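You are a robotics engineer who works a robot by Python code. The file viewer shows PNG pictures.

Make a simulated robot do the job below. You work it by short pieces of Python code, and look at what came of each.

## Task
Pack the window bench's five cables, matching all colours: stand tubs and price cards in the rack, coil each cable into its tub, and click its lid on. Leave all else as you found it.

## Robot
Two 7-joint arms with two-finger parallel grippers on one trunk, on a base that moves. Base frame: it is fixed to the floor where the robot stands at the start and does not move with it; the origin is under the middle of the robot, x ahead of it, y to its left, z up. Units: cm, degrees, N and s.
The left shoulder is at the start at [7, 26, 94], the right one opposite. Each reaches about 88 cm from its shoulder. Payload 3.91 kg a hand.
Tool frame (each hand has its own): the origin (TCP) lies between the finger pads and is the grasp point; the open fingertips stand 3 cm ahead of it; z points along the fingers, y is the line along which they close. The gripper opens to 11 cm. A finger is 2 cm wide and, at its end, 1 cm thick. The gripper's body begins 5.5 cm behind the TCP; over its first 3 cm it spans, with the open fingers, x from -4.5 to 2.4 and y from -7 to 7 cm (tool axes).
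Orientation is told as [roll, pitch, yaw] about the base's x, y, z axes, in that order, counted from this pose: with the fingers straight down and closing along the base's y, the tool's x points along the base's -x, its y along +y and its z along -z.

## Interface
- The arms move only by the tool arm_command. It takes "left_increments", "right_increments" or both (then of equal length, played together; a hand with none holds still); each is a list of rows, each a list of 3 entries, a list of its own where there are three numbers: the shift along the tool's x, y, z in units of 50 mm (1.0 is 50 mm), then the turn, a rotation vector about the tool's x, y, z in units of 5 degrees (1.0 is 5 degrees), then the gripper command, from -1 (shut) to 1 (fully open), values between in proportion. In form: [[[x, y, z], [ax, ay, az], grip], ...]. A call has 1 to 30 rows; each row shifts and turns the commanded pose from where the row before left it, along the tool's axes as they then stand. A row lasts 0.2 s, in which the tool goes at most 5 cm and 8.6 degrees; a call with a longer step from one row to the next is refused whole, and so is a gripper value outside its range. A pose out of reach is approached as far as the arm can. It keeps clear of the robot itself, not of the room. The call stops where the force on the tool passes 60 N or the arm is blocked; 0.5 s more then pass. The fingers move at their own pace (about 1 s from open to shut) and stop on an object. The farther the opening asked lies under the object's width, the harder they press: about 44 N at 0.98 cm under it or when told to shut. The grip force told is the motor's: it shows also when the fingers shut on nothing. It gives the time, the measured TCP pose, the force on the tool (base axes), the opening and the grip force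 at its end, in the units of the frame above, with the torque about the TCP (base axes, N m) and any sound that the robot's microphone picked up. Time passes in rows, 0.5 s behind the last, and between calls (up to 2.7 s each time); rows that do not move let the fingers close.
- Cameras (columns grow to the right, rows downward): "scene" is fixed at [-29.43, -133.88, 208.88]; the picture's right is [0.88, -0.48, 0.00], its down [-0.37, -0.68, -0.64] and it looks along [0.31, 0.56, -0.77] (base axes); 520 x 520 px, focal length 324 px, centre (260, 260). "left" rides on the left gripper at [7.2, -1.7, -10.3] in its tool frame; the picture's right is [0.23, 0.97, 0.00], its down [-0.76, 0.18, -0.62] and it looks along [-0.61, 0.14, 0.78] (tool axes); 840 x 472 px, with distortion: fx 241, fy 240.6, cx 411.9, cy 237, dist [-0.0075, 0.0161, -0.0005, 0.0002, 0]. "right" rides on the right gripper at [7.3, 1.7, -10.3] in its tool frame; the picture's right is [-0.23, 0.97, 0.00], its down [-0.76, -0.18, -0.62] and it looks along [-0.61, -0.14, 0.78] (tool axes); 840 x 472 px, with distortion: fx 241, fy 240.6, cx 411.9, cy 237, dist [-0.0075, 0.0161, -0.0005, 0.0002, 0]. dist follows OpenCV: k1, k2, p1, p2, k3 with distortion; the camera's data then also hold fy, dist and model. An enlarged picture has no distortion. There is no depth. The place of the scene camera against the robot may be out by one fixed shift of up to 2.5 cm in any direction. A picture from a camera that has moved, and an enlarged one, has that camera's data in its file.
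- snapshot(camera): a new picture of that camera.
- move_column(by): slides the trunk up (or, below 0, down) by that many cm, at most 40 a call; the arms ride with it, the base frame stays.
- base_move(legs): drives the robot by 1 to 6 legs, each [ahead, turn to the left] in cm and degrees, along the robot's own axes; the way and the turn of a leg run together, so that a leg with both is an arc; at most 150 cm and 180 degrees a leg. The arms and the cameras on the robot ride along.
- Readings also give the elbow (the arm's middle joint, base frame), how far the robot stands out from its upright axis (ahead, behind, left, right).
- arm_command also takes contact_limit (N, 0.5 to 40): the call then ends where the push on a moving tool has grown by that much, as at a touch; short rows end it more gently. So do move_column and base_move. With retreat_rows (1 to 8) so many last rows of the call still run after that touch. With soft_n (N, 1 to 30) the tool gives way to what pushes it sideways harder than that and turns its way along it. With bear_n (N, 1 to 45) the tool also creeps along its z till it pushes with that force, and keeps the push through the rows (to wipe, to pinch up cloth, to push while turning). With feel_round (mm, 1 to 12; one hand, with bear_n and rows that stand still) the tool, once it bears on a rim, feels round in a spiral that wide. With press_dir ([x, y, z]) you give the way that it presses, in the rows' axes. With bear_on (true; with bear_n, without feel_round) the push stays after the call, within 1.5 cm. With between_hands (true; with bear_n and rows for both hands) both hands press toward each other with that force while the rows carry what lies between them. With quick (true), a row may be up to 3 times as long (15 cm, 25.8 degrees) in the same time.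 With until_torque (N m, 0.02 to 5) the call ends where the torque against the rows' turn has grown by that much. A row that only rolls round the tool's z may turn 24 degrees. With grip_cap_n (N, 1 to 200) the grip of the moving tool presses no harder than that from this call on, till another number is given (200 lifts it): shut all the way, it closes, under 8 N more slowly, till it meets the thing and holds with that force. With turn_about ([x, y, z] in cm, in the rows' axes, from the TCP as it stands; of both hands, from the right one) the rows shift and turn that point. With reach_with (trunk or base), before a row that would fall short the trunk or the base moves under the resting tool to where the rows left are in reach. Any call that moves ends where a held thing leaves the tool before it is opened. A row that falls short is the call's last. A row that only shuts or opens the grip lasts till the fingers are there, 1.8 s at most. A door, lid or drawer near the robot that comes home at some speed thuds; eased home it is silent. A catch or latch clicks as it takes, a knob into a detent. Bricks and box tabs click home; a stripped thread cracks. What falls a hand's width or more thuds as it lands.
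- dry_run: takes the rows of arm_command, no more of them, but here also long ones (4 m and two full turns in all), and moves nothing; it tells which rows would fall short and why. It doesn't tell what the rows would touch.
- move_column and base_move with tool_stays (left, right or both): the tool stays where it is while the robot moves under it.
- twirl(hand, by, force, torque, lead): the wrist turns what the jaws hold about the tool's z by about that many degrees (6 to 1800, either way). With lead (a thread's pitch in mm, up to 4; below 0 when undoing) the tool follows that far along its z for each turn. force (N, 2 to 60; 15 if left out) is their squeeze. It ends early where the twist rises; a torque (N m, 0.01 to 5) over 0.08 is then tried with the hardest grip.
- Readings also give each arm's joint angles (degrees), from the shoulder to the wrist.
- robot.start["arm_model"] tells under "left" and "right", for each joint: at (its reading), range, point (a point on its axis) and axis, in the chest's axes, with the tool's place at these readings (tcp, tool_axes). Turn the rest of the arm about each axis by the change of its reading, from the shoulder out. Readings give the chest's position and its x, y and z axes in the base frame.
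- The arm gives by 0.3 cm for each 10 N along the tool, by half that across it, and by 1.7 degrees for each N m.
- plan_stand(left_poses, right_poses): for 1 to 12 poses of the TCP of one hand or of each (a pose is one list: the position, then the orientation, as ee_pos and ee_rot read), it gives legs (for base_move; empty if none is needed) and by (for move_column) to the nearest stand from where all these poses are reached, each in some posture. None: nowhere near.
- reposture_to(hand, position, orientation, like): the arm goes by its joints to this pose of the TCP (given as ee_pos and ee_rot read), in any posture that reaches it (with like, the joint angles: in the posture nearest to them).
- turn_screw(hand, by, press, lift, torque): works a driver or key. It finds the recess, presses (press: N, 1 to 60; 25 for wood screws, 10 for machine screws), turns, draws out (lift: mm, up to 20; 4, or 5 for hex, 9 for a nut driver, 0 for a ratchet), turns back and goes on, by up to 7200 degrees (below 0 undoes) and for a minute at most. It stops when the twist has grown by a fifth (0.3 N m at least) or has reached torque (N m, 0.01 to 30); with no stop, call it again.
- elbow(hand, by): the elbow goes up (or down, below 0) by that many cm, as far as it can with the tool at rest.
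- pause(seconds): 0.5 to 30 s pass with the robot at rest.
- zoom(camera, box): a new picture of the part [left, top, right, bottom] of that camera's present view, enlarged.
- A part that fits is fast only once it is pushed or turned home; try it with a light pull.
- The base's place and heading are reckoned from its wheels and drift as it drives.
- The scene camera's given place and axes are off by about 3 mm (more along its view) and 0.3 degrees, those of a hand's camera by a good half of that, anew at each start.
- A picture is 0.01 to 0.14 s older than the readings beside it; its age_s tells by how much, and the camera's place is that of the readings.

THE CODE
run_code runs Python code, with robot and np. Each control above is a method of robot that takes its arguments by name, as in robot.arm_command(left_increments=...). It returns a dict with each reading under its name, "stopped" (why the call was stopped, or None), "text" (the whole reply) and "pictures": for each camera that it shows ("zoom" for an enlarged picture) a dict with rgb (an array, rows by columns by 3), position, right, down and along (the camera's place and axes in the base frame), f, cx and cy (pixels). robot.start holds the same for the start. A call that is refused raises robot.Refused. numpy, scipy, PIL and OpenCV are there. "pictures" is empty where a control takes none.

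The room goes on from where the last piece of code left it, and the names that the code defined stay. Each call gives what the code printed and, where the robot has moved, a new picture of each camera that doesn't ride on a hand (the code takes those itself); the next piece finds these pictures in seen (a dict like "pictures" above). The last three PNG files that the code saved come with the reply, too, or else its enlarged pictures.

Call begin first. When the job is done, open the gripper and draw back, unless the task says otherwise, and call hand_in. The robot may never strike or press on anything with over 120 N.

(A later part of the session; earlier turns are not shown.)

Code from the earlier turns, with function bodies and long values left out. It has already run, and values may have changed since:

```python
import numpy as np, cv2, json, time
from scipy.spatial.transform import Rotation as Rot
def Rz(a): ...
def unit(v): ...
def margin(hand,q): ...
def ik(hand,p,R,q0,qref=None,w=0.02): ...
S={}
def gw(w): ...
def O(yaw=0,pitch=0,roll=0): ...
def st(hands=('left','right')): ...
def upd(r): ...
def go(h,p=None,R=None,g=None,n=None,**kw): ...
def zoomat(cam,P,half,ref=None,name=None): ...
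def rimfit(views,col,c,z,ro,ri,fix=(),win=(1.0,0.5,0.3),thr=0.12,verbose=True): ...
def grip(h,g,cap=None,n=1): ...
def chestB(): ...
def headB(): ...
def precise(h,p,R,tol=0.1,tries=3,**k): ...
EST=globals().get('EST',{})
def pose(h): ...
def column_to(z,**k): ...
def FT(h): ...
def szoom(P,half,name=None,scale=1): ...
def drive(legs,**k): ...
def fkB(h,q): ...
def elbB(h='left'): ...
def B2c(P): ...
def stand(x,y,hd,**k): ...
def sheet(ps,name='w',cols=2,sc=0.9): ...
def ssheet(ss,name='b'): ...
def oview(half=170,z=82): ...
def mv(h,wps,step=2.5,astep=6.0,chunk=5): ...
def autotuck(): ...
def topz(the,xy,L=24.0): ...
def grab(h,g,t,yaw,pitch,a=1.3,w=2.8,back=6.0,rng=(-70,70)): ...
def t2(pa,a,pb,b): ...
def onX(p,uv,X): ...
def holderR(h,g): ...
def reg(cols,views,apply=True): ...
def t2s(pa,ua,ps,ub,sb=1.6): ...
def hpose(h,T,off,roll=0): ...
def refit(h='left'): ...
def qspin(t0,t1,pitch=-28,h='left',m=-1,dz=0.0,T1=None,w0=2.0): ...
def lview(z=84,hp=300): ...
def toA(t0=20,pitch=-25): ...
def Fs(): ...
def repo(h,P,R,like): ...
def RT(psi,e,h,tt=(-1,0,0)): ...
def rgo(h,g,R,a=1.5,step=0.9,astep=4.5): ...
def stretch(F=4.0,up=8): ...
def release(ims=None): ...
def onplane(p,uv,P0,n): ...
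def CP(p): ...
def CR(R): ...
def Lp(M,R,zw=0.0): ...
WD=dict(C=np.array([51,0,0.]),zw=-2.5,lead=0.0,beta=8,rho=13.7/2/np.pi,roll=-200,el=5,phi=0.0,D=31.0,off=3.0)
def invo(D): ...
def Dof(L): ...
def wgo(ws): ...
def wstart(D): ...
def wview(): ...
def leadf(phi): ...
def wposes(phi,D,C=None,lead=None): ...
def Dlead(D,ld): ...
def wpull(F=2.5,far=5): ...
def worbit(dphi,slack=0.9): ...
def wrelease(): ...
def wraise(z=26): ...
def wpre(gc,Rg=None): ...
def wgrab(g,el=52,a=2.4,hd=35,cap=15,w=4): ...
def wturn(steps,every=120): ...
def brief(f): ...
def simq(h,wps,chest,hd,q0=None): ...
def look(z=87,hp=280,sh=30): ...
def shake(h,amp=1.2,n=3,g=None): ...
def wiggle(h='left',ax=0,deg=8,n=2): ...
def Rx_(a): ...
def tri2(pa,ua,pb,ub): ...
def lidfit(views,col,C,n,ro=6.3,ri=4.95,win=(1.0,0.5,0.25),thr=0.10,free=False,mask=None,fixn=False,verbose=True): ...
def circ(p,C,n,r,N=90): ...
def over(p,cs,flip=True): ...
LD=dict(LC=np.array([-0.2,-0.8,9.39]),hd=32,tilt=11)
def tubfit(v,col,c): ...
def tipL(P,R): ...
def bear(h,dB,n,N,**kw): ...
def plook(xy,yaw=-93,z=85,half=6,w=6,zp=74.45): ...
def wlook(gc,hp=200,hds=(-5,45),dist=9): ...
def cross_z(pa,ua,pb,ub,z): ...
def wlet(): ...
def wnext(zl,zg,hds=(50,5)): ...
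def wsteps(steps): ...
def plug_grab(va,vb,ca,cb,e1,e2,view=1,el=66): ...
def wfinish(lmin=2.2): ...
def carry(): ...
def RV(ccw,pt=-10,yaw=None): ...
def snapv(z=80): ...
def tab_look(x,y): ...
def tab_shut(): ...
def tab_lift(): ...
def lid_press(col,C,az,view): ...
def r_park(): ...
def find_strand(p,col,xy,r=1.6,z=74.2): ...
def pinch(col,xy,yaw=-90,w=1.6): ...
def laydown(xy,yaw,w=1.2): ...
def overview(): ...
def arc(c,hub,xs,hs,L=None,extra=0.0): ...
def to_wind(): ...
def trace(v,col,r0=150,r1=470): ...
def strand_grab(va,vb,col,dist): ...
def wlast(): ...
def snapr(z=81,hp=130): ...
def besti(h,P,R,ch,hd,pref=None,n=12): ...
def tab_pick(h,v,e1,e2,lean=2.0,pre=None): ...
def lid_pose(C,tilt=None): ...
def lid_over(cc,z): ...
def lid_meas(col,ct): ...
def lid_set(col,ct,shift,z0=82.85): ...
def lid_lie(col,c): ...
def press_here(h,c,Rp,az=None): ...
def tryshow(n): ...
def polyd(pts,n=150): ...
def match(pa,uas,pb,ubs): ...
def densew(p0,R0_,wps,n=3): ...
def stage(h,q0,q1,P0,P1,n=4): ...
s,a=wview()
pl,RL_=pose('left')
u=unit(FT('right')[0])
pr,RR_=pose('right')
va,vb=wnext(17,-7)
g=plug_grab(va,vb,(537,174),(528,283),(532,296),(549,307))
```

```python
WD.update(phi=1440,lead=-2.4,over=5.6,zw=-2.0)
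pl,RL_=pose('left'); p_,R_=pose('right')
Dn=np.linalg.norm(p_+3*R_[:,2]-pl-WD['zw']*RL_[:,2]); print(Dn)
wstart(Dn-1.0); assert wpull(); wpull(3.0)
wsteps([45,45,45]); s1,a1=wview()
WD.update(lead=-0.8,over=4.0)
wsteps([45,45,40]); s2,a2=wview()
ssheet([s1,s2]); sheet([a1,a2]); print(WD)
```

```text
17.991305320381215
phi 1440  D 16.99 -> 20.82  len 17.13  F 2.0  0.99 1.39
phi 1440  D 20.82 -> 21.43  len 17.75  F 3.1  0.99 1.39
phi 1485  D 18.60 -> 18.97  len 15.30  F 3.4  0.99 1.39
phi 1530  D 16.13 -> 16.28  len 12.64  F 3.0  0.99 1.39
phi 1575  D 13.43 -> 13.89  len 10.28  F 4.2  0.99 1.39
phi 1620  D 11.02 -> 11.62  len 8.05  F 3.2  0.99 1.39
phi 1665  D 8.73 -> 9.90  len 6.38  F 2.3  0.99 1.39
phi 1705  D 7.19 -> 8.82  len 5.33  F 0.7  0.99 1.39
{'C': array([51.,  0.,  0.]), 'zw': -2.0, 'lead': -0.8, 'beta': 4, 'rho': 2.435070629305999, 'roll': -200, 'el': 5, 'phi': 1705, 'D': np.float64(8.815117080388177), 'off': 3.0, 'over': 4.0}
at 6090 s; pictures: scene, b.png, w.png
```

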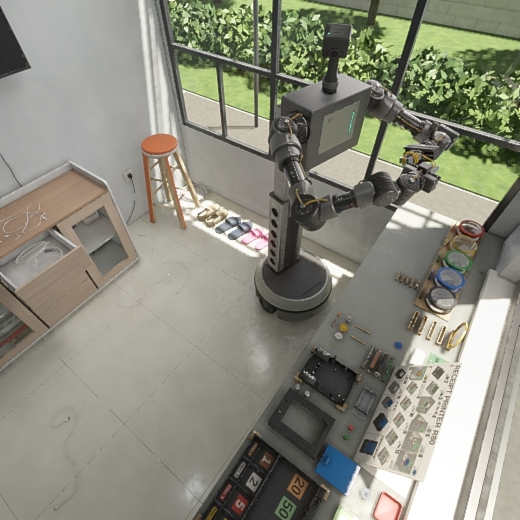

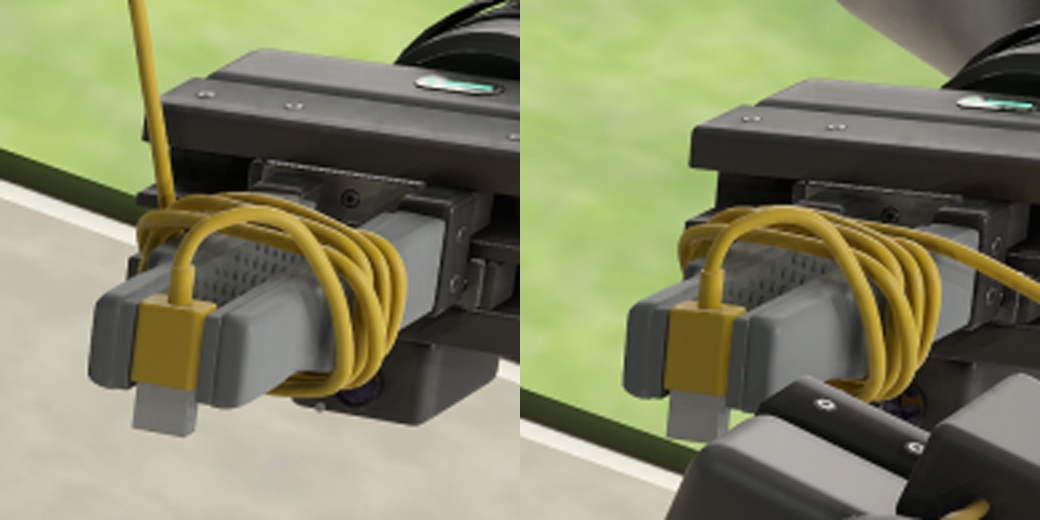

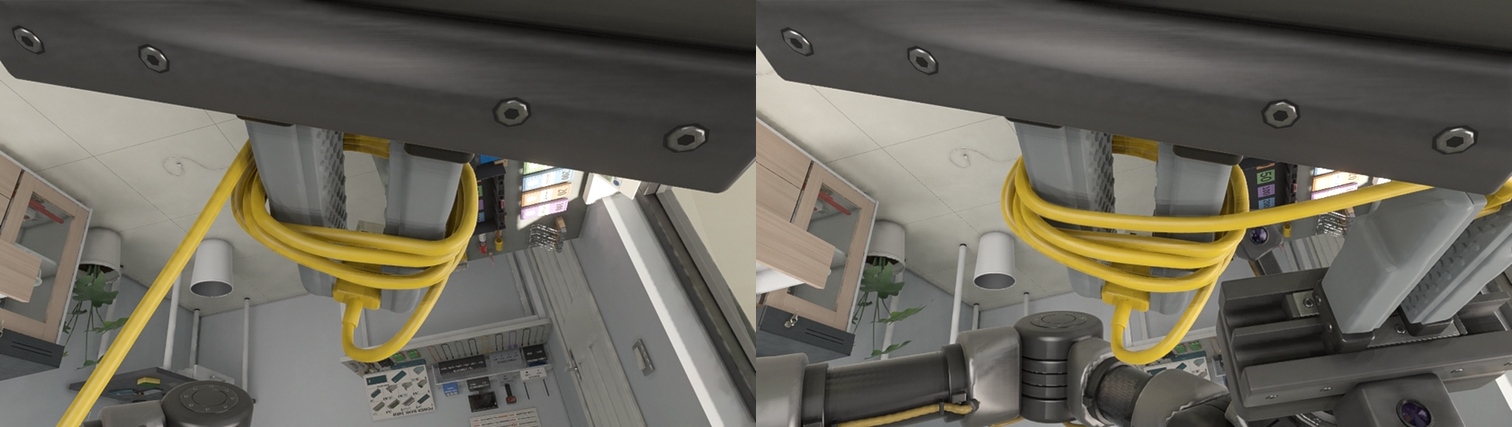

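```python
WD.update(lead=-0.5,over=3.5)
wsteps([30])
ok=wfinish(2.4)
s,a=wview(); print(WD['phi']%360)
wlet(); upd(robot.pause(seconds=1))
s2,a2=wview()
carry()
pl,RL_=pose('left')
ssheet([s,s2,szoom(pl-[0,0,3],22)]); sheet([a2,zoomat('right',pl-[0,0,3],170)],sc=1); st()
```

```text
phi 1735  D 6.52 -> 7.92  len 4.47  F 1.8  0.99 1.39
phi 1783  D 4.68 -> 5.85  len 2.54  F 2.6  0.99 1.39
343.74481760689855
elbow chest [ 19.32  36.94 -34.28]
left B [ 99.28  31.52 108.08] rpy [178.5  85.1 -58.1] F [-0.9  0.4 -0.5] T [0.   0.02 0.  ] w 1.39 gf 24.4 q [  17   20  -51  113    9  -17 -157] elb [ 78.  75. 100.]
right B [ 90.46  13.05 106.27] rpy [ -0.5 -52.   25.9] F [-0.4 -1.2  0.3] T [ 0.04 -0.02 -0.01] w 7.97 gf 0.1 q [ 40  56 -51 133 -47 -37  90] elb [ 59. -16. 118.]
t 6110.9 chest [ 49.03  44.3  133.89] stopped None {}
at 6111 s; pictures: scene, b.png, w.png
```

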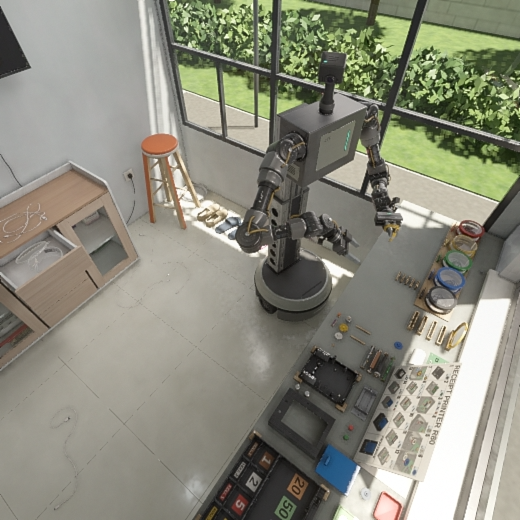

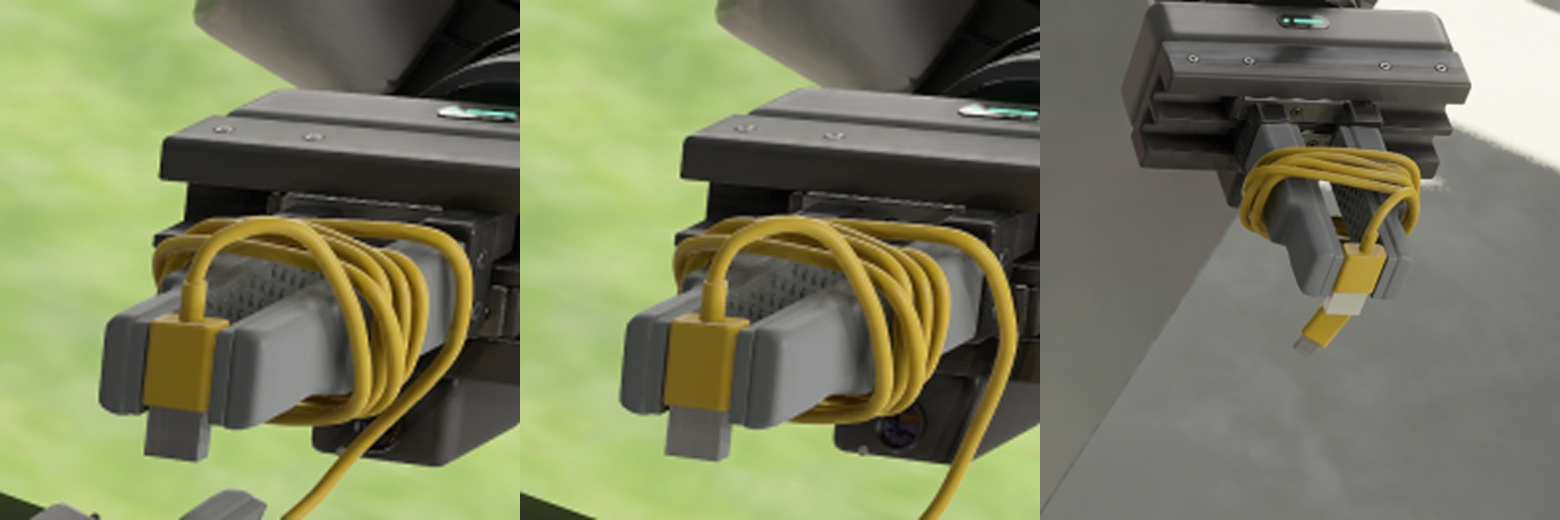

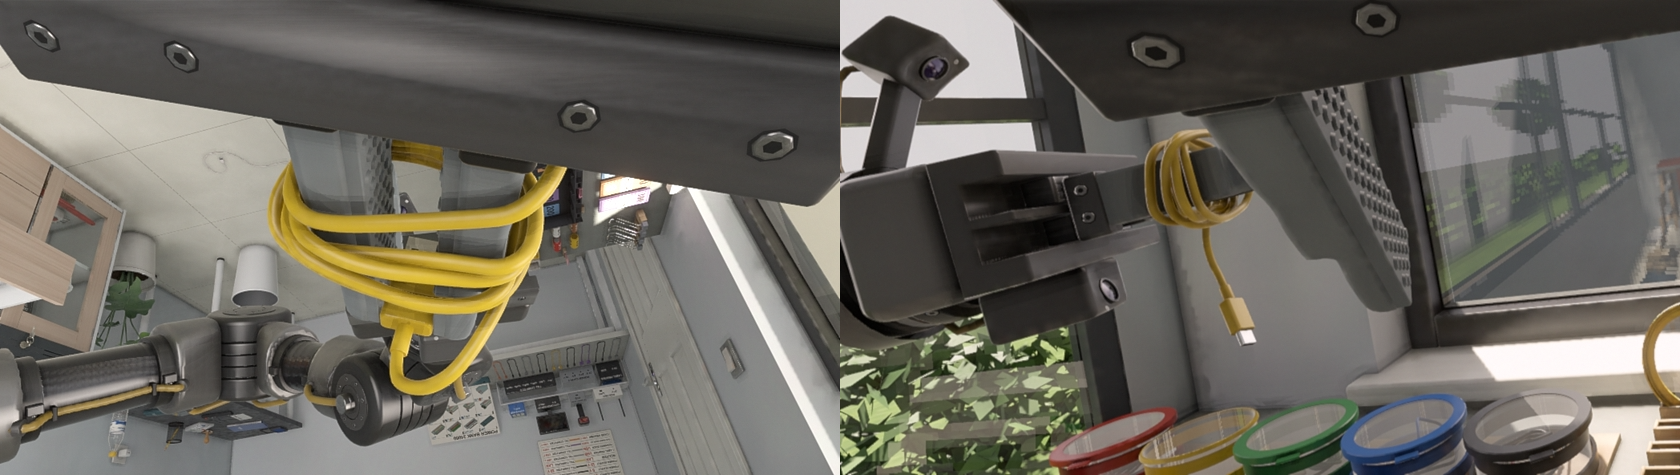

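```python
stand(80,45,31)
ch=chestB()[0]; hd=headB(); cy=np.array([132.0,77.0]); print(B2c(np.r_[cy,80]))
YW=hd-28
simq('left',[(np.r_[cy,98],RV(-180,-90)),(np.r_[cy,90],RV(-180,-75)),(np.r_[cy,86.5],RV(-180,-50)),(np.r_[cy,84.5],RV(-180,-22)),(np.r_[cy,82.5],RV(-180,-15))],ch,hd)
simq('right',[([125,54,100],O(62,-52)),([122,57,96],O(62,-52))],ch,hd); st()
```

```text
[[0.0, 15.030399492196002], [30.933050405529627, 0.0], [0.0, 30.624663072634085]]
base B [79.79 44.21] heading 29.8 stopped None stands out [55.4, 28.4, 44.3, 63.7]
[ 61.45   1.9  -54.13]
[132.  77.  98.] [  18.   10.  -45.   87.   14.   -8. -162.] m 10.0 e 0.0 0.0 elb [82. 81. 99.]
[132.  77.  90.] [  18.    8.  -44.   80.    8.  -16. -161.] m 11.0 e 0.0 0.0 elb [83. 80. 99.]
[132.  77.  86.] [  23.    6.  -40.   79.   -8.  -44. -154.] m 13.0 e 0.0 0.0 elb [ 87.  81. 100.]
[132.  77.  84.] [  30.   -7.  -23.   64.  -22.  -71. -161.] m 0.0 e 0.0 0.0 elb [ 94.  76. 103.]
[132.  77.  82.] [  37.   -7.  -26.   51.  -32.  -69. -150.] m 0.0 e 0.0 0.0 elb [ 97.  78. 106.]
[125  54 100] [ 23.  44. -53. 134. -28. -60.  71.] m 10.0 e 0.0 0.0 elb [122.  11. 108.]
[122  57  96] [ 11.  33. -51. 128.  -7. -61.  41.] m 16.0 e 0.0 0.0 elb [115.  13. 102.]
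left B [124.63  70.57 107.98] rpy [178.9  85.2 -13.1] F [ 0.  -0.4 -0.7] T [ 0.03 -0.01  0.03] w 1.39 gf 24.2 q [  17   20  -51  113    9  -17 -157] elb [ 78.  85. 100.]
right B [131.48  51.19 106.24] rpy [ -0.4 -51.8  70.5] F [ 0.9  0.3 -0.6] T [-0.01 -0.    0.01] w 7.97 gf 0.1 q [ 40  56 -51 133 -47 -37  90] elb [129.   7. 118.]
t 6115.5 chest [ 79.81  44.5  134.13] stopped None {}
at 6116 s; pictures: scene
```

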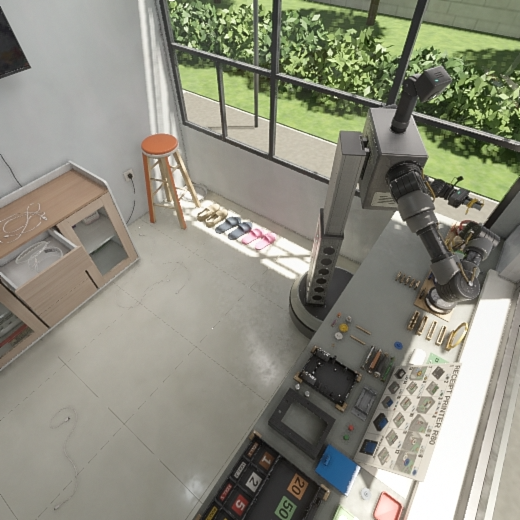

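```python
mv('right',[([125,54,100],O(62,-52),gw(8)),([122,57,97],O(62,-50),gw(8))],2.5,6,8)
column_to(132)
mv('left',[(np.r_[cy,96],RV(-180,-91))],1.2,3,6)
upd(robot.pause(seconds=1))
z=zoomat('right',np.r_[cy,85],170)
res=rimfit([z],'yellow',cy,80.0,6.02,5.74,fix=('z','ro','ri'))
cc=np.array([res['x'],res['y']]); c3=np.r_[cc,0]
s=szoom(np.r_[cy,86],24)
sheet([z],cols=1,sc=1); ssheet([s]); st()
```

```text
yellow {'x': 131.79, 'y': 77.04, 'z': 80.0, 'ro': 6.02, 'ri': 5.74} n [89] med 0.062
left B [131.95  76.99  95.93] rpy [175.   88.9  -3.1] F [ 0.3 -0.1 -0.8] T [0.   0.01 0.02] w 1.39 gf 24.2 q [  16    8  -41   86   11   -5 -165] elb [83. 79. 96.]
right B [121.85  56.98  95.04] rpy [ -0.3 -50.   62.2] F [-0.  -0.9  0.6] T [-0.04 -0.    0.04] w 7.97 gf 0.1 q [ 14  34 -49 130 -19 -65  53] elb [117.  13. 101.]
t 6124.2 chest [ 79.87  44.58 131.97] stopped None {}
at 6124 s; pictures: scene, w.png, b.png
```

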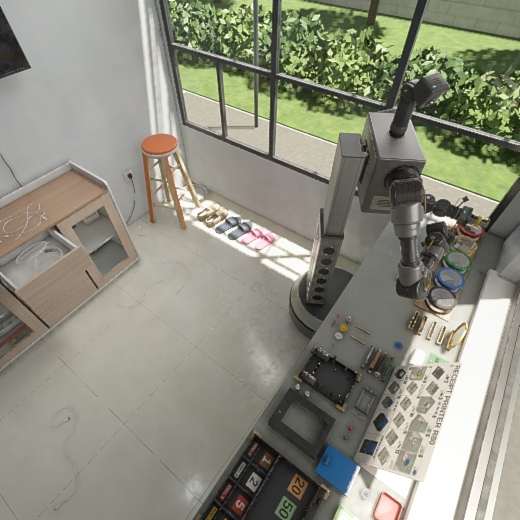

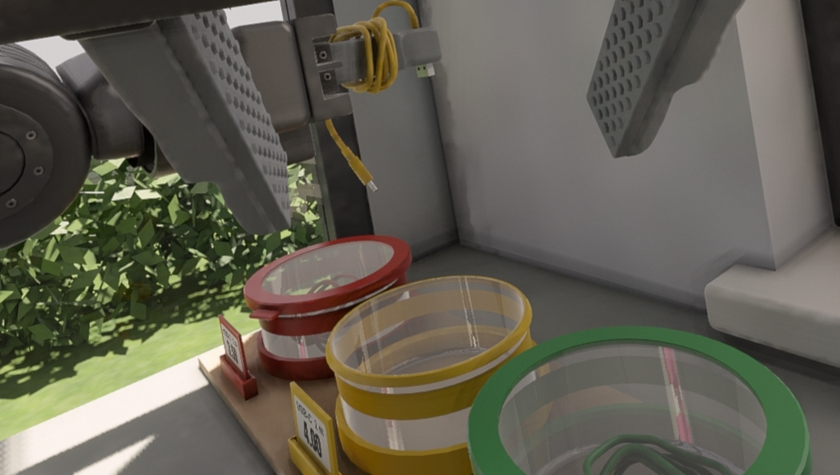

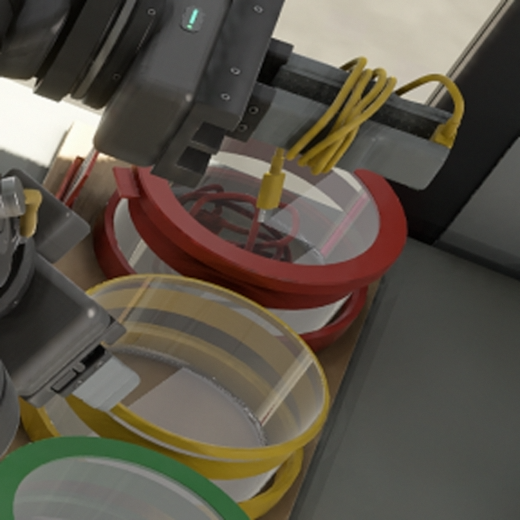

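```python
ims=[];ss=[]
mv('left',[([132.8,76.5,89],RV(-180,-80))],0.7,2.5,12)
snapv(83)
mv('left',[([133.2,76.5,86.2],RV(-180,-62))],0.5,2.5,12)
snapv(81)
mv('left',[([133.0,76.7,84.5],RV(-180,-44))],0.5,2.5,12)
snapv(81)
sheet(ims,sc=1); ssheet(ss); print(FT('left'),elbB())
```

```text
(array([ 0.41,  0.35, -1.1 ]), array([-0.03, -0.05, -0.02])) [89.4  82.1  99.64]
at 6131 s; pictures: scene, w.png, b.png
```

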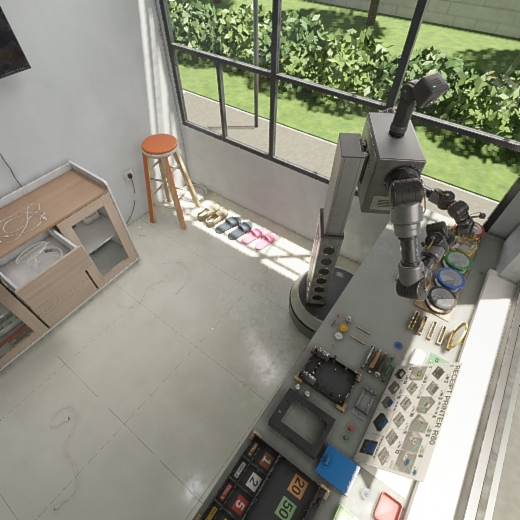

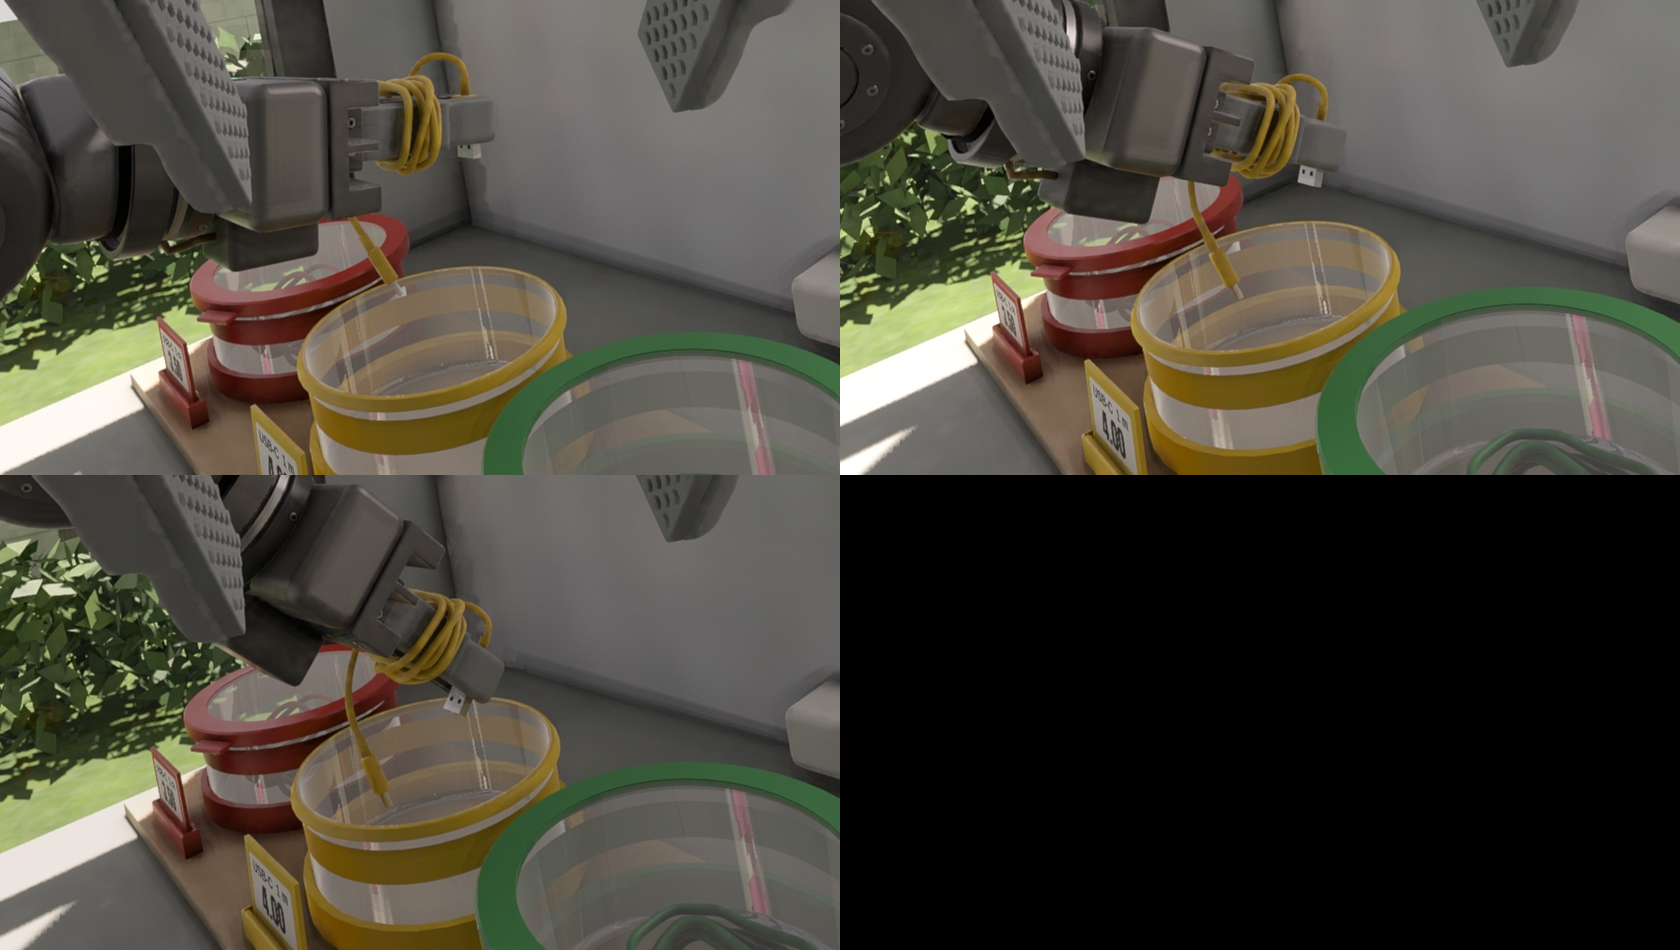

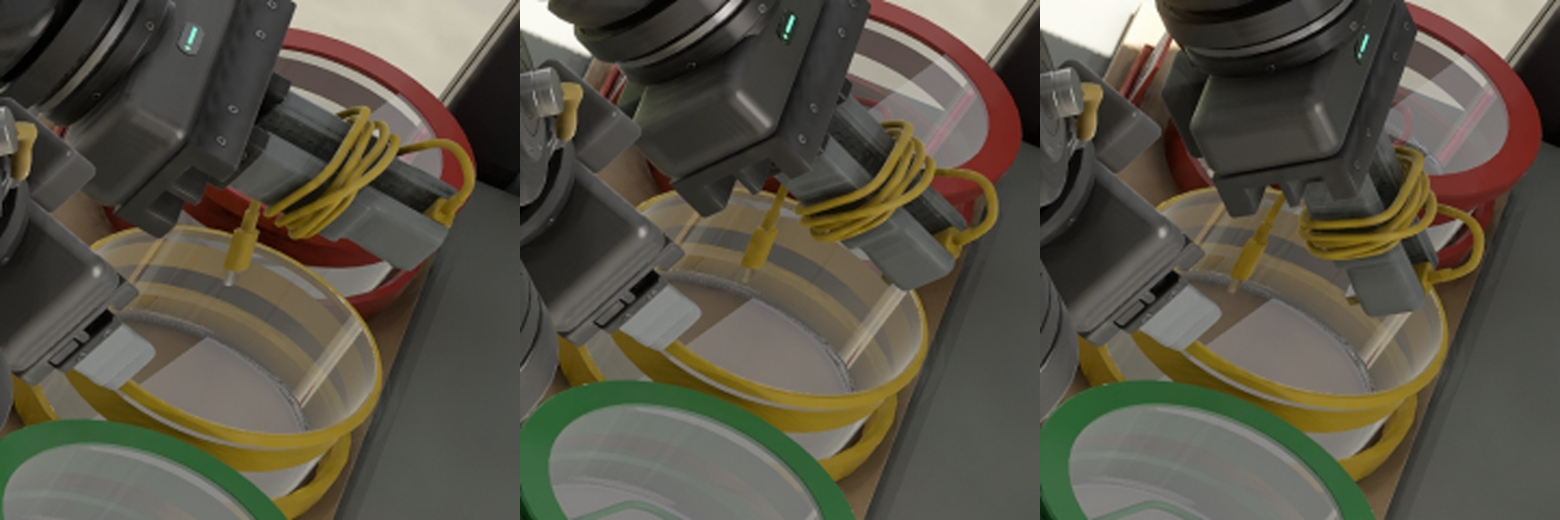

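```python
ims=[];ss=[]
mv('left',[([132.0,76.6,83.7],RV(-180,-28)),([131.2,76.6,83.0],RV(-180,-14))],0.4,2.5,12)
snapv(80)
grip('left',gw(2.3),cap=40,n=3); upd(robot.pause(seconds=1)); print(S['left_gripper_width'])
snapv(80); ims.append(zoomat('left',np.r_[cc,80],200))
grip('left',-1,cap=8,n=3); upd(robot.pause(seconds=1)); print(S['left_gripper_width'])
snapv(80); ims.append(zoomat('left',np.r_[cc,80],200))
sheet(ims[1:],sc=1); ssheet(ss)
```

```text
1.71
0.01
at 6144 s; pictures: scene, w.png, b.png
```

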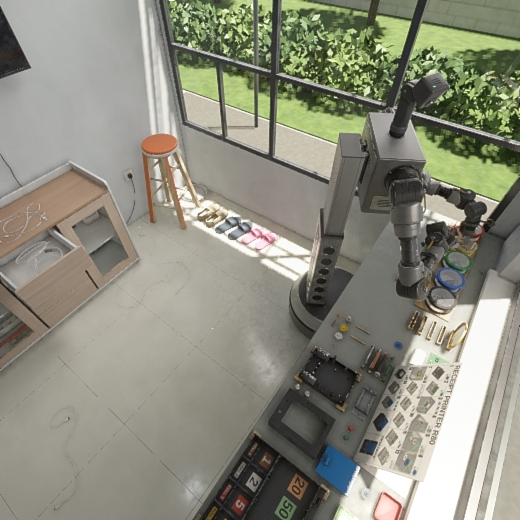

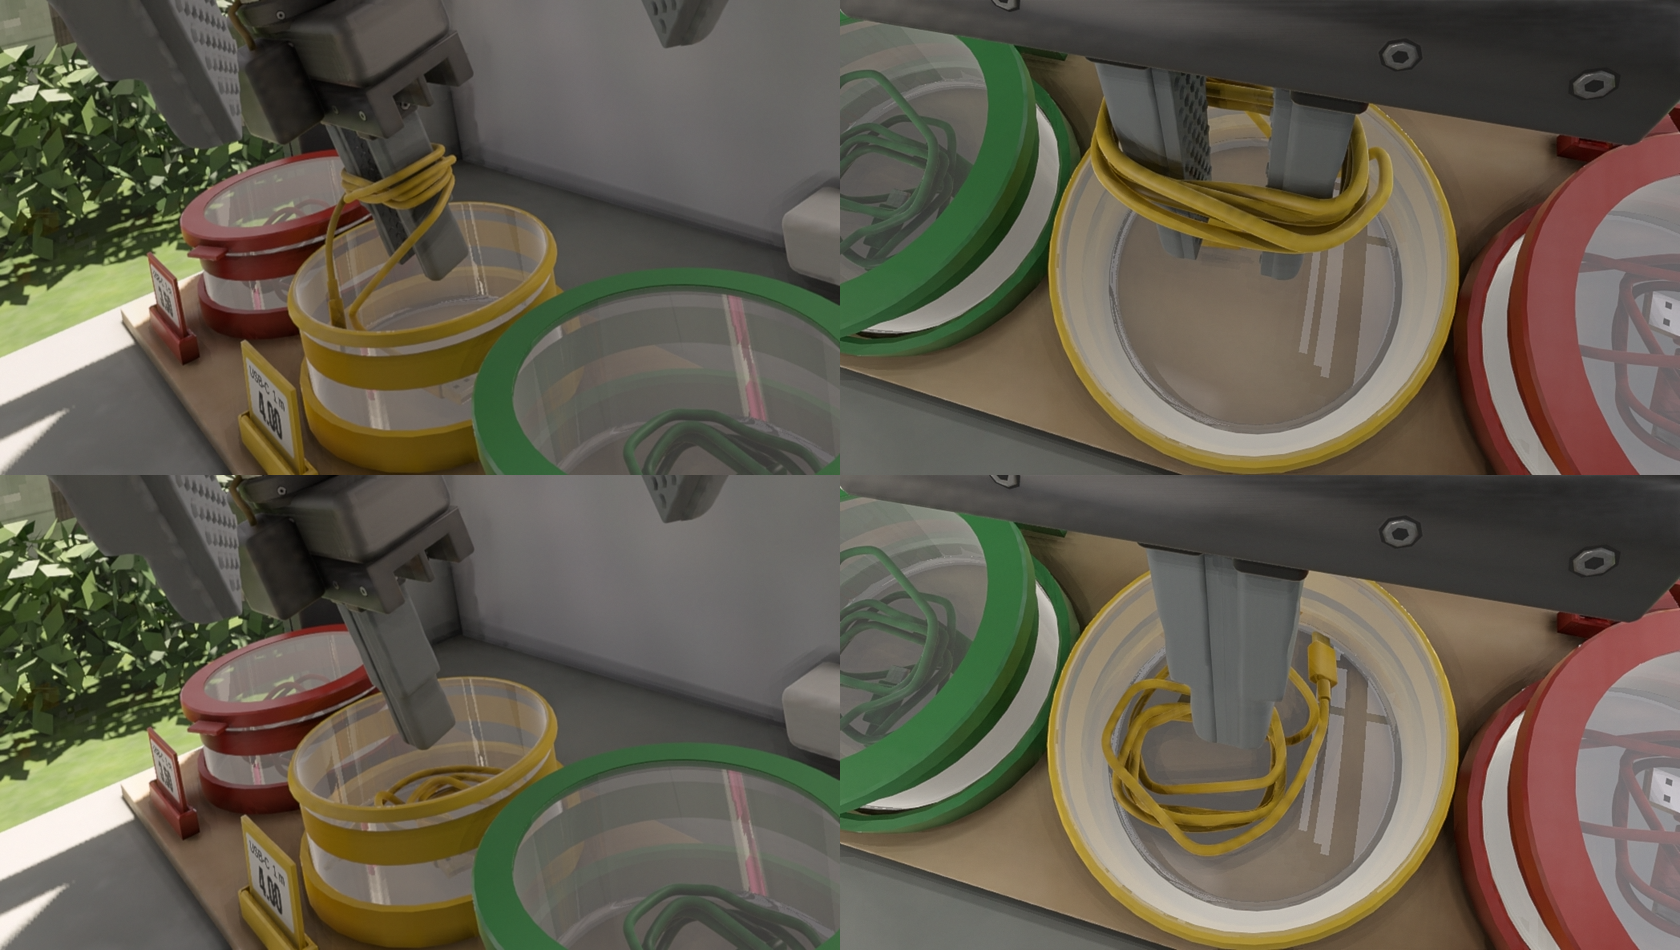

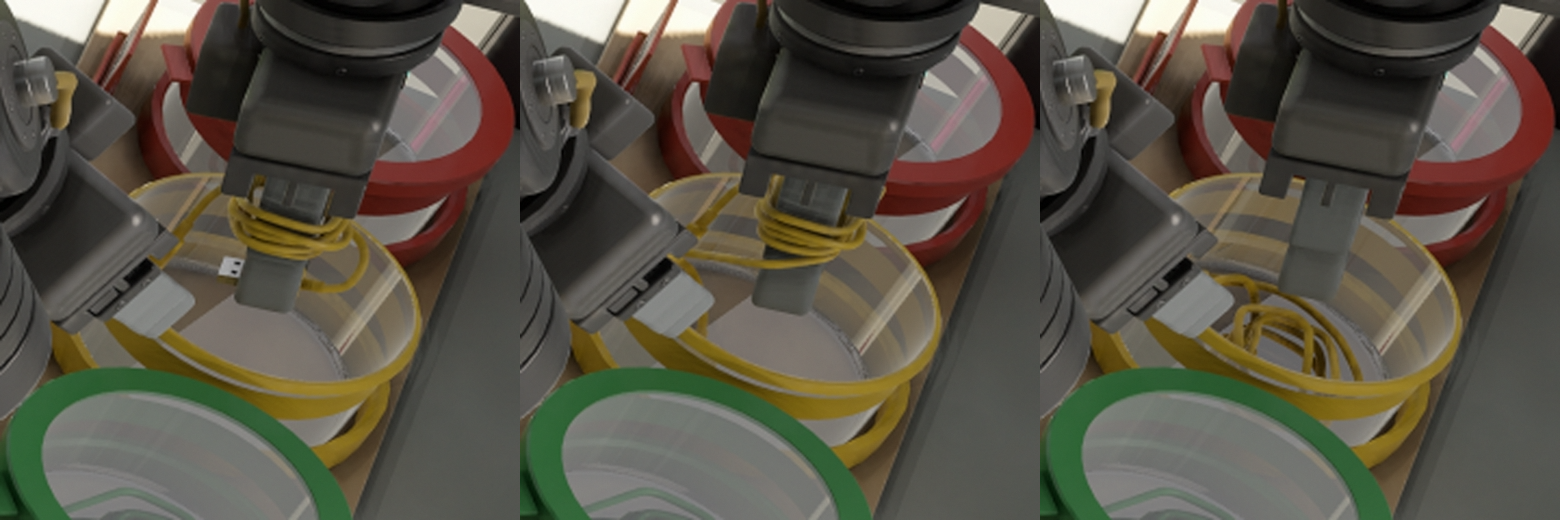

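```python
mv('left',[([130.8,76.6,87],RV(-180,-19),gw(0)),([128.5,77,92],RV(-180,-30),gw(8))],1.2,3,6)
a=zoomat('right',np.r_[cc,79],100); b=zoomat('left',np.r_[cc,78],120)
res=rimfit([a,b],'yellow',cc,80.0,6.02,5.74,fix=('z','ro','ri'))
sheet([a,b],sc=1)
LD.update(hd=33)
def ikat(h,P,R,chx,hd_,q0):
    Rc=Rz(hd_); q=np.array(q0,float)
    o=ik(h,Rc.T@(np.array(P,float)-chx),Rc.T@R,q,qref=q); return o
for sx,sy,sh,cz in ((80,44.5,30,134),(80,48,25,134),(79,50,20,134),(79,52,15,134),(80,52,20,134),(80,54,12,135),(78,50,25,132)):
    P_,R_=lid_pose(np.r_[cc,81.2]); o=ikat('right',P_,R_,np.array([sx,sy,cz]),sh,[5,-3,-56,67,30,3,-78])
    print('place',(sx,sy,sh,cz),o[0].round(0),round(o[1],2),round(o[2],1),margin('right',o[0]).min().round(0))
for sx,sy,sh,cz in ((80,44.5,0,138),(80,44.5,10,136),(80,50,0,136),(80,52,-5,136),(80,52,10,134),(82,50,5,136)):
    o=ikat('right',[143.7,18.8,89.8],O(90,0),np.array([sx,sy,cz]),sh,[65,43,-102,70,-61,-16,51])
    print('pick',(sx,sy,sh,cz),o[0].round(0),round(o[1],2),round(o[2],1),margin('right',o[0]).min().round(0))
```

```text
yellow {'x': 131.78, 'y': 76.99, 'z': 80.0, 'ro': 6.02, 'ri': 5.74} n [89 80] med 0.1
place (80, 44.5, 30, 134) [ 16.  -7. -76.  53.  63. -13. -60.] 0.01 0.0 0.0
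place (80, 48, 25, 134) [  8.  -7. -62.  61.  51.  -2. -73.] 0.0 0.0 0.0
place (79, 50, 20, 134) [  8.  -7. -61.  62.  46.  -1. -74.] 0.0 0.0 0.0
place (79, 52, 15, 134) [  7.  -7. -61.  63.  42.   0. -76.] 0.0 0.0 0.0
place (80, 52, 20, 134) [  2.  -6. -53.  68.  40.   2. -82.] 0.0 0.0 1.0
place (80, 54, 12, 135) [  5.  -7. -59.  63.  37.   4. -78.] 0.0 0.0 0.0
place (78, 50, 25, 132) [  3.  -5. -50.  72.  42.  -2. -83.] 0.0 0.0 2.0
pick (80, 44.5, 0, 138) [  74.   12. -113.   37.  -62.   10.   31.] 0.0 0.0 19.0
pick (80, 44.5, 10, 136) [  74.   34. -101.   62.  -66.   -3.   39.] 0.0 0.0 18.0
pick (80, 50, 0, 136) [  76.   19. -111.   41.  -63.   10.   27.] 0.0 0.0 21.0
pick (80, 52, -5, 136) [  78.    7. -133.   31.  -53.   29.   33.] 0.0 0.0 14.0
pick (80, 52, 10, 134) [  76.   42. -102.   63.  -66.   -0.   32.] 0.0 0.0 18.0
pick (82, 50, 5, 136) [  74.   33. -102.   60.  -65.   -1.   33.] 0.0 0.0 19.0
at 6147 s; pictures: scene, w.png
```

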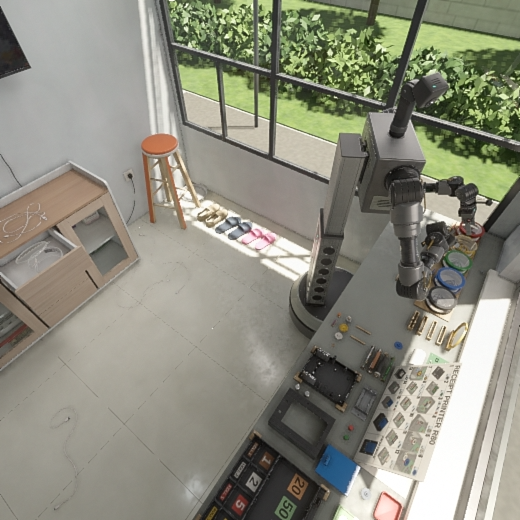

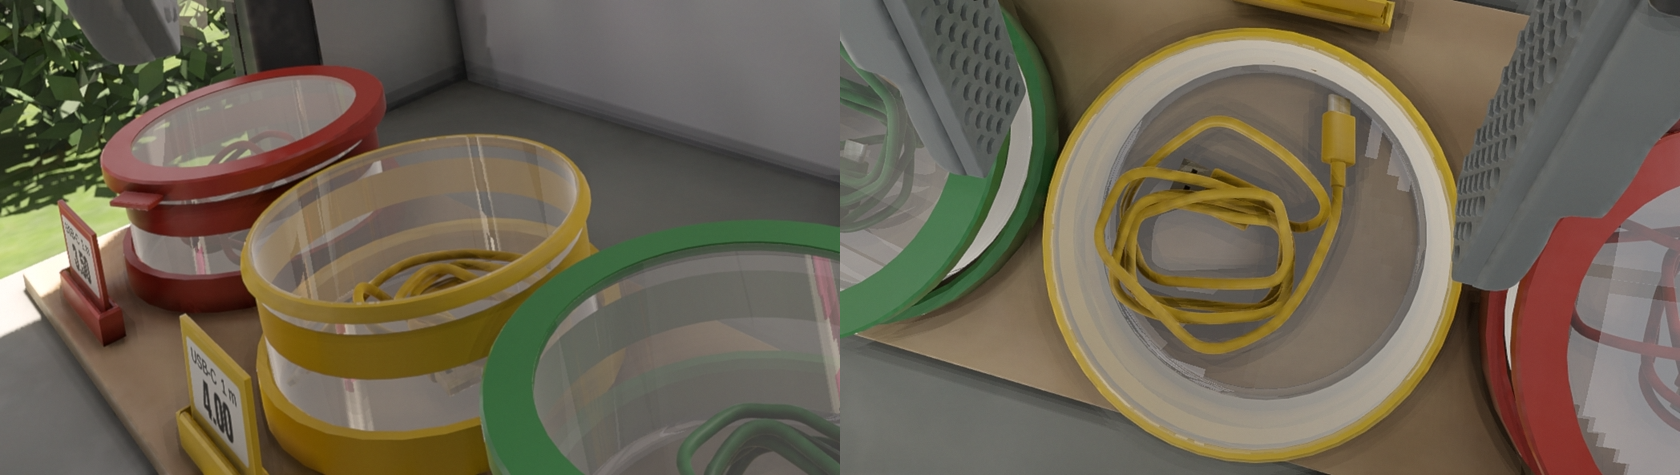

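```python
cy=np.array([131.78,76.99])
mv('right',[(CP([47,-16,-34]),CR(O(38,-52)),gw(8))],2.5,7,8)
Pu=CP([51,7,-32])
mv('left',[(Pu,RV(-178,-55,5),gw(8))]+[(Pu,RV(k,-55,5),gw(8)) for k in (-120,-60,0)],2.5,8,5)
column_to(142)
drive([[0,-22]])
ch=chestB()[0]; hd=headB(); pR,RR_=pose('right')
simq('right',densew(pR,RR_,[([137,22,108],O(75,-15)),([143.3,18.9,100],O(90,0)),([143.3,18.9,89.8],O(90,0))],2),ch,hd)
st()
```

```text
base B [79.45 44.66] heading 8.9 stopped None stands out [55.8, 28.4, 32.5, 59.7]
[133.  29. 108.] [ 50.  52. -58. 117. -63. -24.  83.] m 21.0 e 0.0 0.0 elb [115.  -5. 127.]
[137.  22. 108.] [ 71.  50. -76.  97. -77.  -7.  68.] m 7.0 e 0.0 0.0 elb [120.  -2. 134.]
[140.  20. 104.] [ 79.  43. -96.  84. -69.  -3.  56.] m 15.0 e 0.0 0.0 elb [123.   1. 136.]
[143.  19. 100.] [  85.   33. -117.   70.  -61.    6.   48.] m 23.0 e 0.0 0.0 elb [126.   7. 138.]
[143.  19.  95.] [  83.   28. -130.   65.  -48.   11.   52.] m 17.0 e 0.0 0.0 elb [127.  10. 136.]
[143.  19.  90.] [  79.   23. -140.   57.  -37.   17.   57.] m 7.0 e 0.0 0.0 elb [127.  13. 133.]
left B [129.22  59.04 109.98] rpy [  0.2 -54.9 -16.4] F [-0.1  0.   0.4] T [ 0.02 -0.02  0.  ] w 8.0 gf 0.1 q [  2  -8 -14 123 -13 -73   1] elb [ 88.  65. 105.]
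right B [128.61  35.73 107.77] rpy [  0.4 -51.9  45.9] F [-0.1  1.1 -0.6] T [-0.    0.04 -0.03] w 7.97 gf 0.1 q [ 26  46 -48 128 -36 -46  73] elb [109.  -4. 118.]
t 6160.6 chest [ 79.81  44.7  142.22] stopped None {}
at 6161 s; pictures: scene
```

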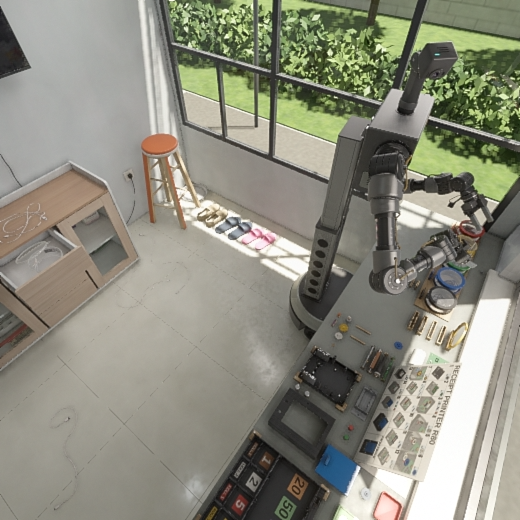

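```python
mv('right',[([137,22,108],O(75,-15),gw(3))],2.5,7,8)
vt=tab_look(143.2,18.9); st(); ssheet([szoom([143,19,92],30)])
```

```text
left B [129.12  59.05 109.95] rpy [  0.2 -54.8 -16.5] F [-0.8 -0.2  0.2] T [0.   0.02 0.01] w 8.0 gf 0.2 q [  2  -8 -14 123 -14 -73   1] elb [ 89.  65. 105.]
right B [143.25  18.9   92.55] rpy [-0.  -0.1 90. ] F [-0.3 -0.2  0. ] T [ 0.01 -0.   -0.03] w 3.03 gf 0.1 q [ 70  30 -99  55 -64  -4  34] elb [125.   8. 130.]
t 6164.7 chest [ 79.81  44.66 141.96] stopped None {}
at 6165 s; pictures: scene, w.png, b.png
```

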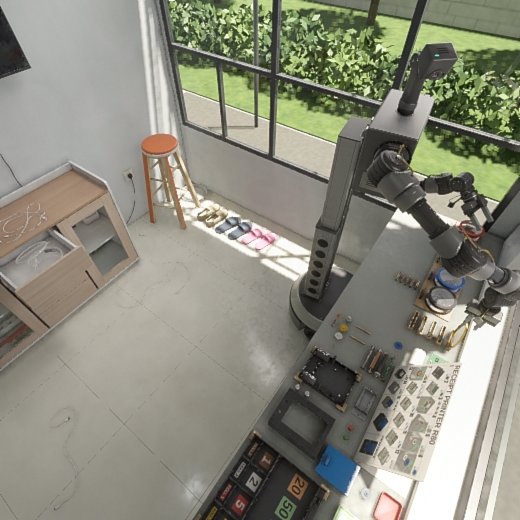

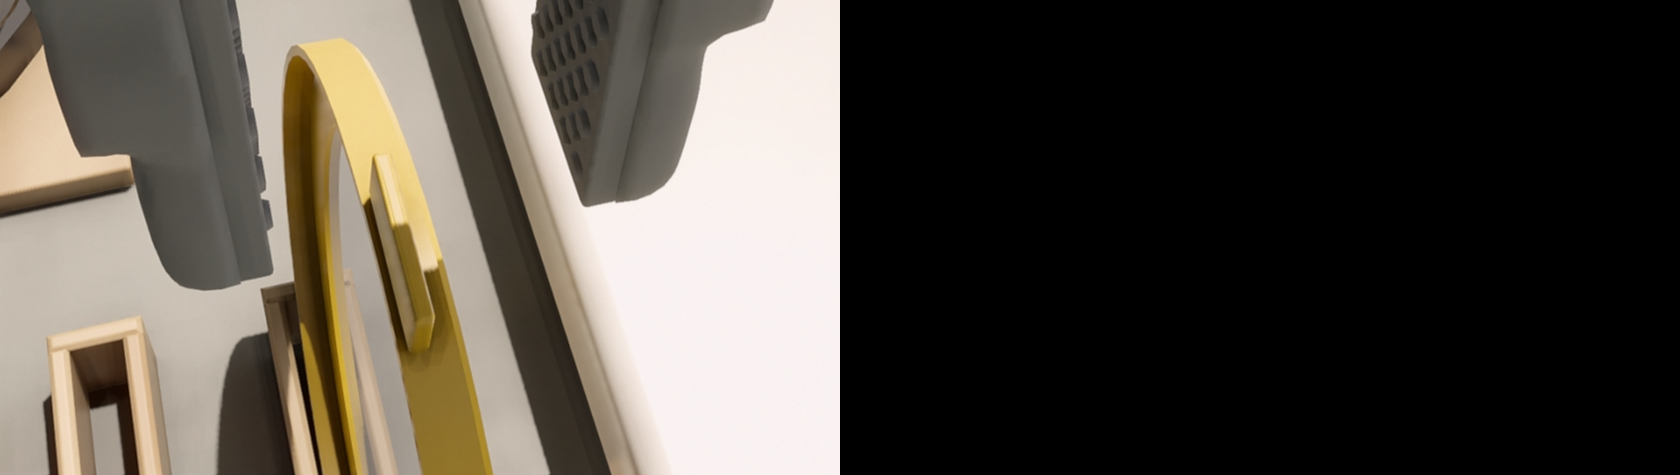

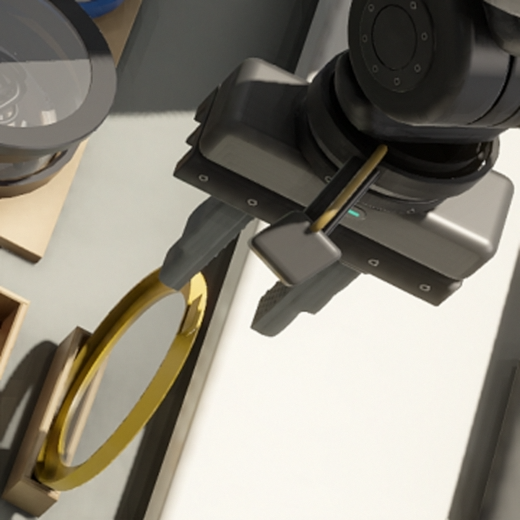

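```python
A1_=onplane(vt,(382,156),(0,0,87.58),(0,0,1)); B1_=onplane(vt,(425,318),(0,0,87.58),(0,0,1)); Tt=(A1_+B1_)/2; print(A1_,B1_)
Rt=Rot.from_euler('y',2.0,degrees=True).as_matrix()@O(90,0); zt_=Rt[:,2]
grip('right',gw(1.0),n=1)
precise('right',Tt-3.4*zt_,Rt,tol=0.05)
r=go('right',Tt-2.42*zt_+[0.05,0,0],Rt,step=0.12,contact_limit=1.5,quiet=True,check=False); EST.pop('right',None); print(r['stopped'],pose('right')[0])
for i in range(3):
    grip('right',-1,cap=200,n=3); w=S['right_gripper_width']; print(w,pose('right')[0],FT('right')[0])
    if 0.05<w<0.25: break
    grip('right',gw(1.0),n=2); p_,R_=pose('right'); go('right',p_+[0,0,0.1],R_,quiet=True)
p_,R_=pose('right')
sheet([zoomat('right',p_+3*R_[:,2],60)],cols=1,sc=1)
```

```text
[143.02  19.94  87.58] [143.04  17.84  87.58]
stopped in row 9 (right hand): the force on the tool changed by as much as was asked; the commanded pose now lies on the row's line, as far along as the tool got [143.03  19.    89.92]
0.4 [143.04  19.    89.93] [0.86 0.34 0.8 ]
0.1 [143.07  19.    90.05] [-0.58  0.19 -0.1 ]
at 6173 s; pictures: scene, w.png
```

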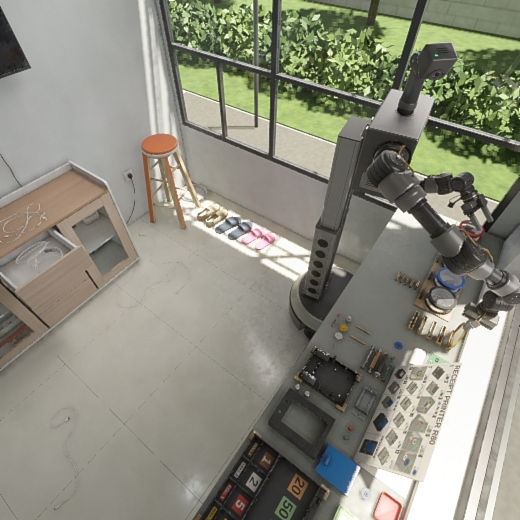

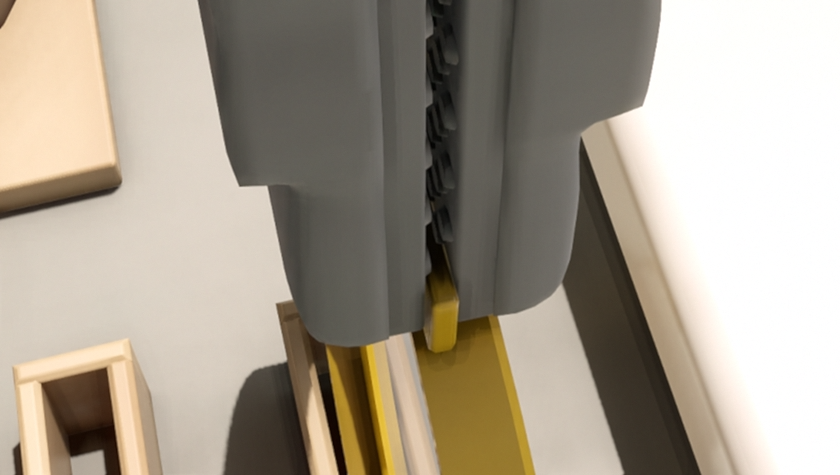

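```python
p_,R_=pose('right')
go('right',p_+[0,0,3],R_,step=0.4,quiet=True)
mv('right',[(p_+[0,0,10],R_),([p_[0]-2,p_[1],106],R_),([130,19,106],R_)],1.5,6,8)
print(S['right_gripper_width']); st('right') if False else None
q0=np.array(S['right_joint angles'],float); print(q0.round(0))
q1=np.array([-10.88,23.1,-47.48,125.56,49.19,-32.55,-93.95])
qs=stage('right',q0,q1,pose('right')[0],fkB('right',q1)[0],4)
prev=q0; okk=True
for q in qs:
    for s_ in (0.5,1):
        P_,Rq_=fkB('right',prev+s_*(q-prev))[:2]; far=P_+15.7*Rq_[:,2]
        print(np.round(P_,0),'far',np.round(far,0)); okk&=far[2]>87 and far[0]<143 and far[1]<46
    prev=q
assert okk
for q in qs:
    P_,Rq_=fkB('right',q)[:2]
    repo('right',P_,Rq_,list(q))
    assert 0.05<S['right_gripper_width']<0.25
```

```text
0.1
[  90.   47. -111.  110.  -71.   -5.   70.]
[129.  22. 105.] far [129.  25.  89.]
[129.  22. 105.] far [131.  29.  91.]
[127.  26. 104.] far [132.  35.  92.]
[127.  26. 104.] far [134.  36.  95.]
[127.  30. 105.] far [136.  41.  98.]
[126.  29. 104.] far [138.  38.  98.]
[126.  32. 104.] far [139.  39. 100.]
[124.  32. 103.] far [139.  36.  98.]
right B [128.6   22.23 105.27] rpy [-19.5 -19.  119.4] F [-0.4  1.1 -0.8] T [-0.01 -0.03 -0.02] w 0.1 gf 44.1 q [ 70  63 -93 117 -48 -11  28] elb [115. -10. 135.]
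t 6180.8 chest [ 79.8   44.46 142.3 ] stopped None {}
right B [127.2   25.62 104.93] rpy [-50.  -12.8 136. ] F [-0.3 -0.6  0.8] T [-0.02 -0.01  0.02] w 0.1 gf 43.9 q [ 40  69 -78 124 -13 -19 -11] elb [107. -13. 129.]
t 6182.6 chest [ 79.79  44.69 142.05] stopped None {}
right B [125.74  29.03 104.05] rpy [-68.5  -3.9 124.5] F [-0.1 -0.7 -0.6] T [-0.03  0.01 -0.04] w 0.1 gf 43.7 q [  4  53 -58 126  25 -28 -52] elb [ 99.  -9. 118.]
t 6184.3 chest [ 79.72  44.54 142.06] stopped None {}
right B [124.37  32.27 103.14] rpy [-70.   -0.2 103.2] F [-0.7 -0.2 -0.3] T [-0.02 -0.02  0.02] w 0.1 gf 44.3 q [-12  23 -46 126  48 -33 -94] elb [ 88.   6. 106.]
t 6186.0 chest [ 79.83  44.47 141.96] stopped None {}
at 6186 s; pictures: scene
```

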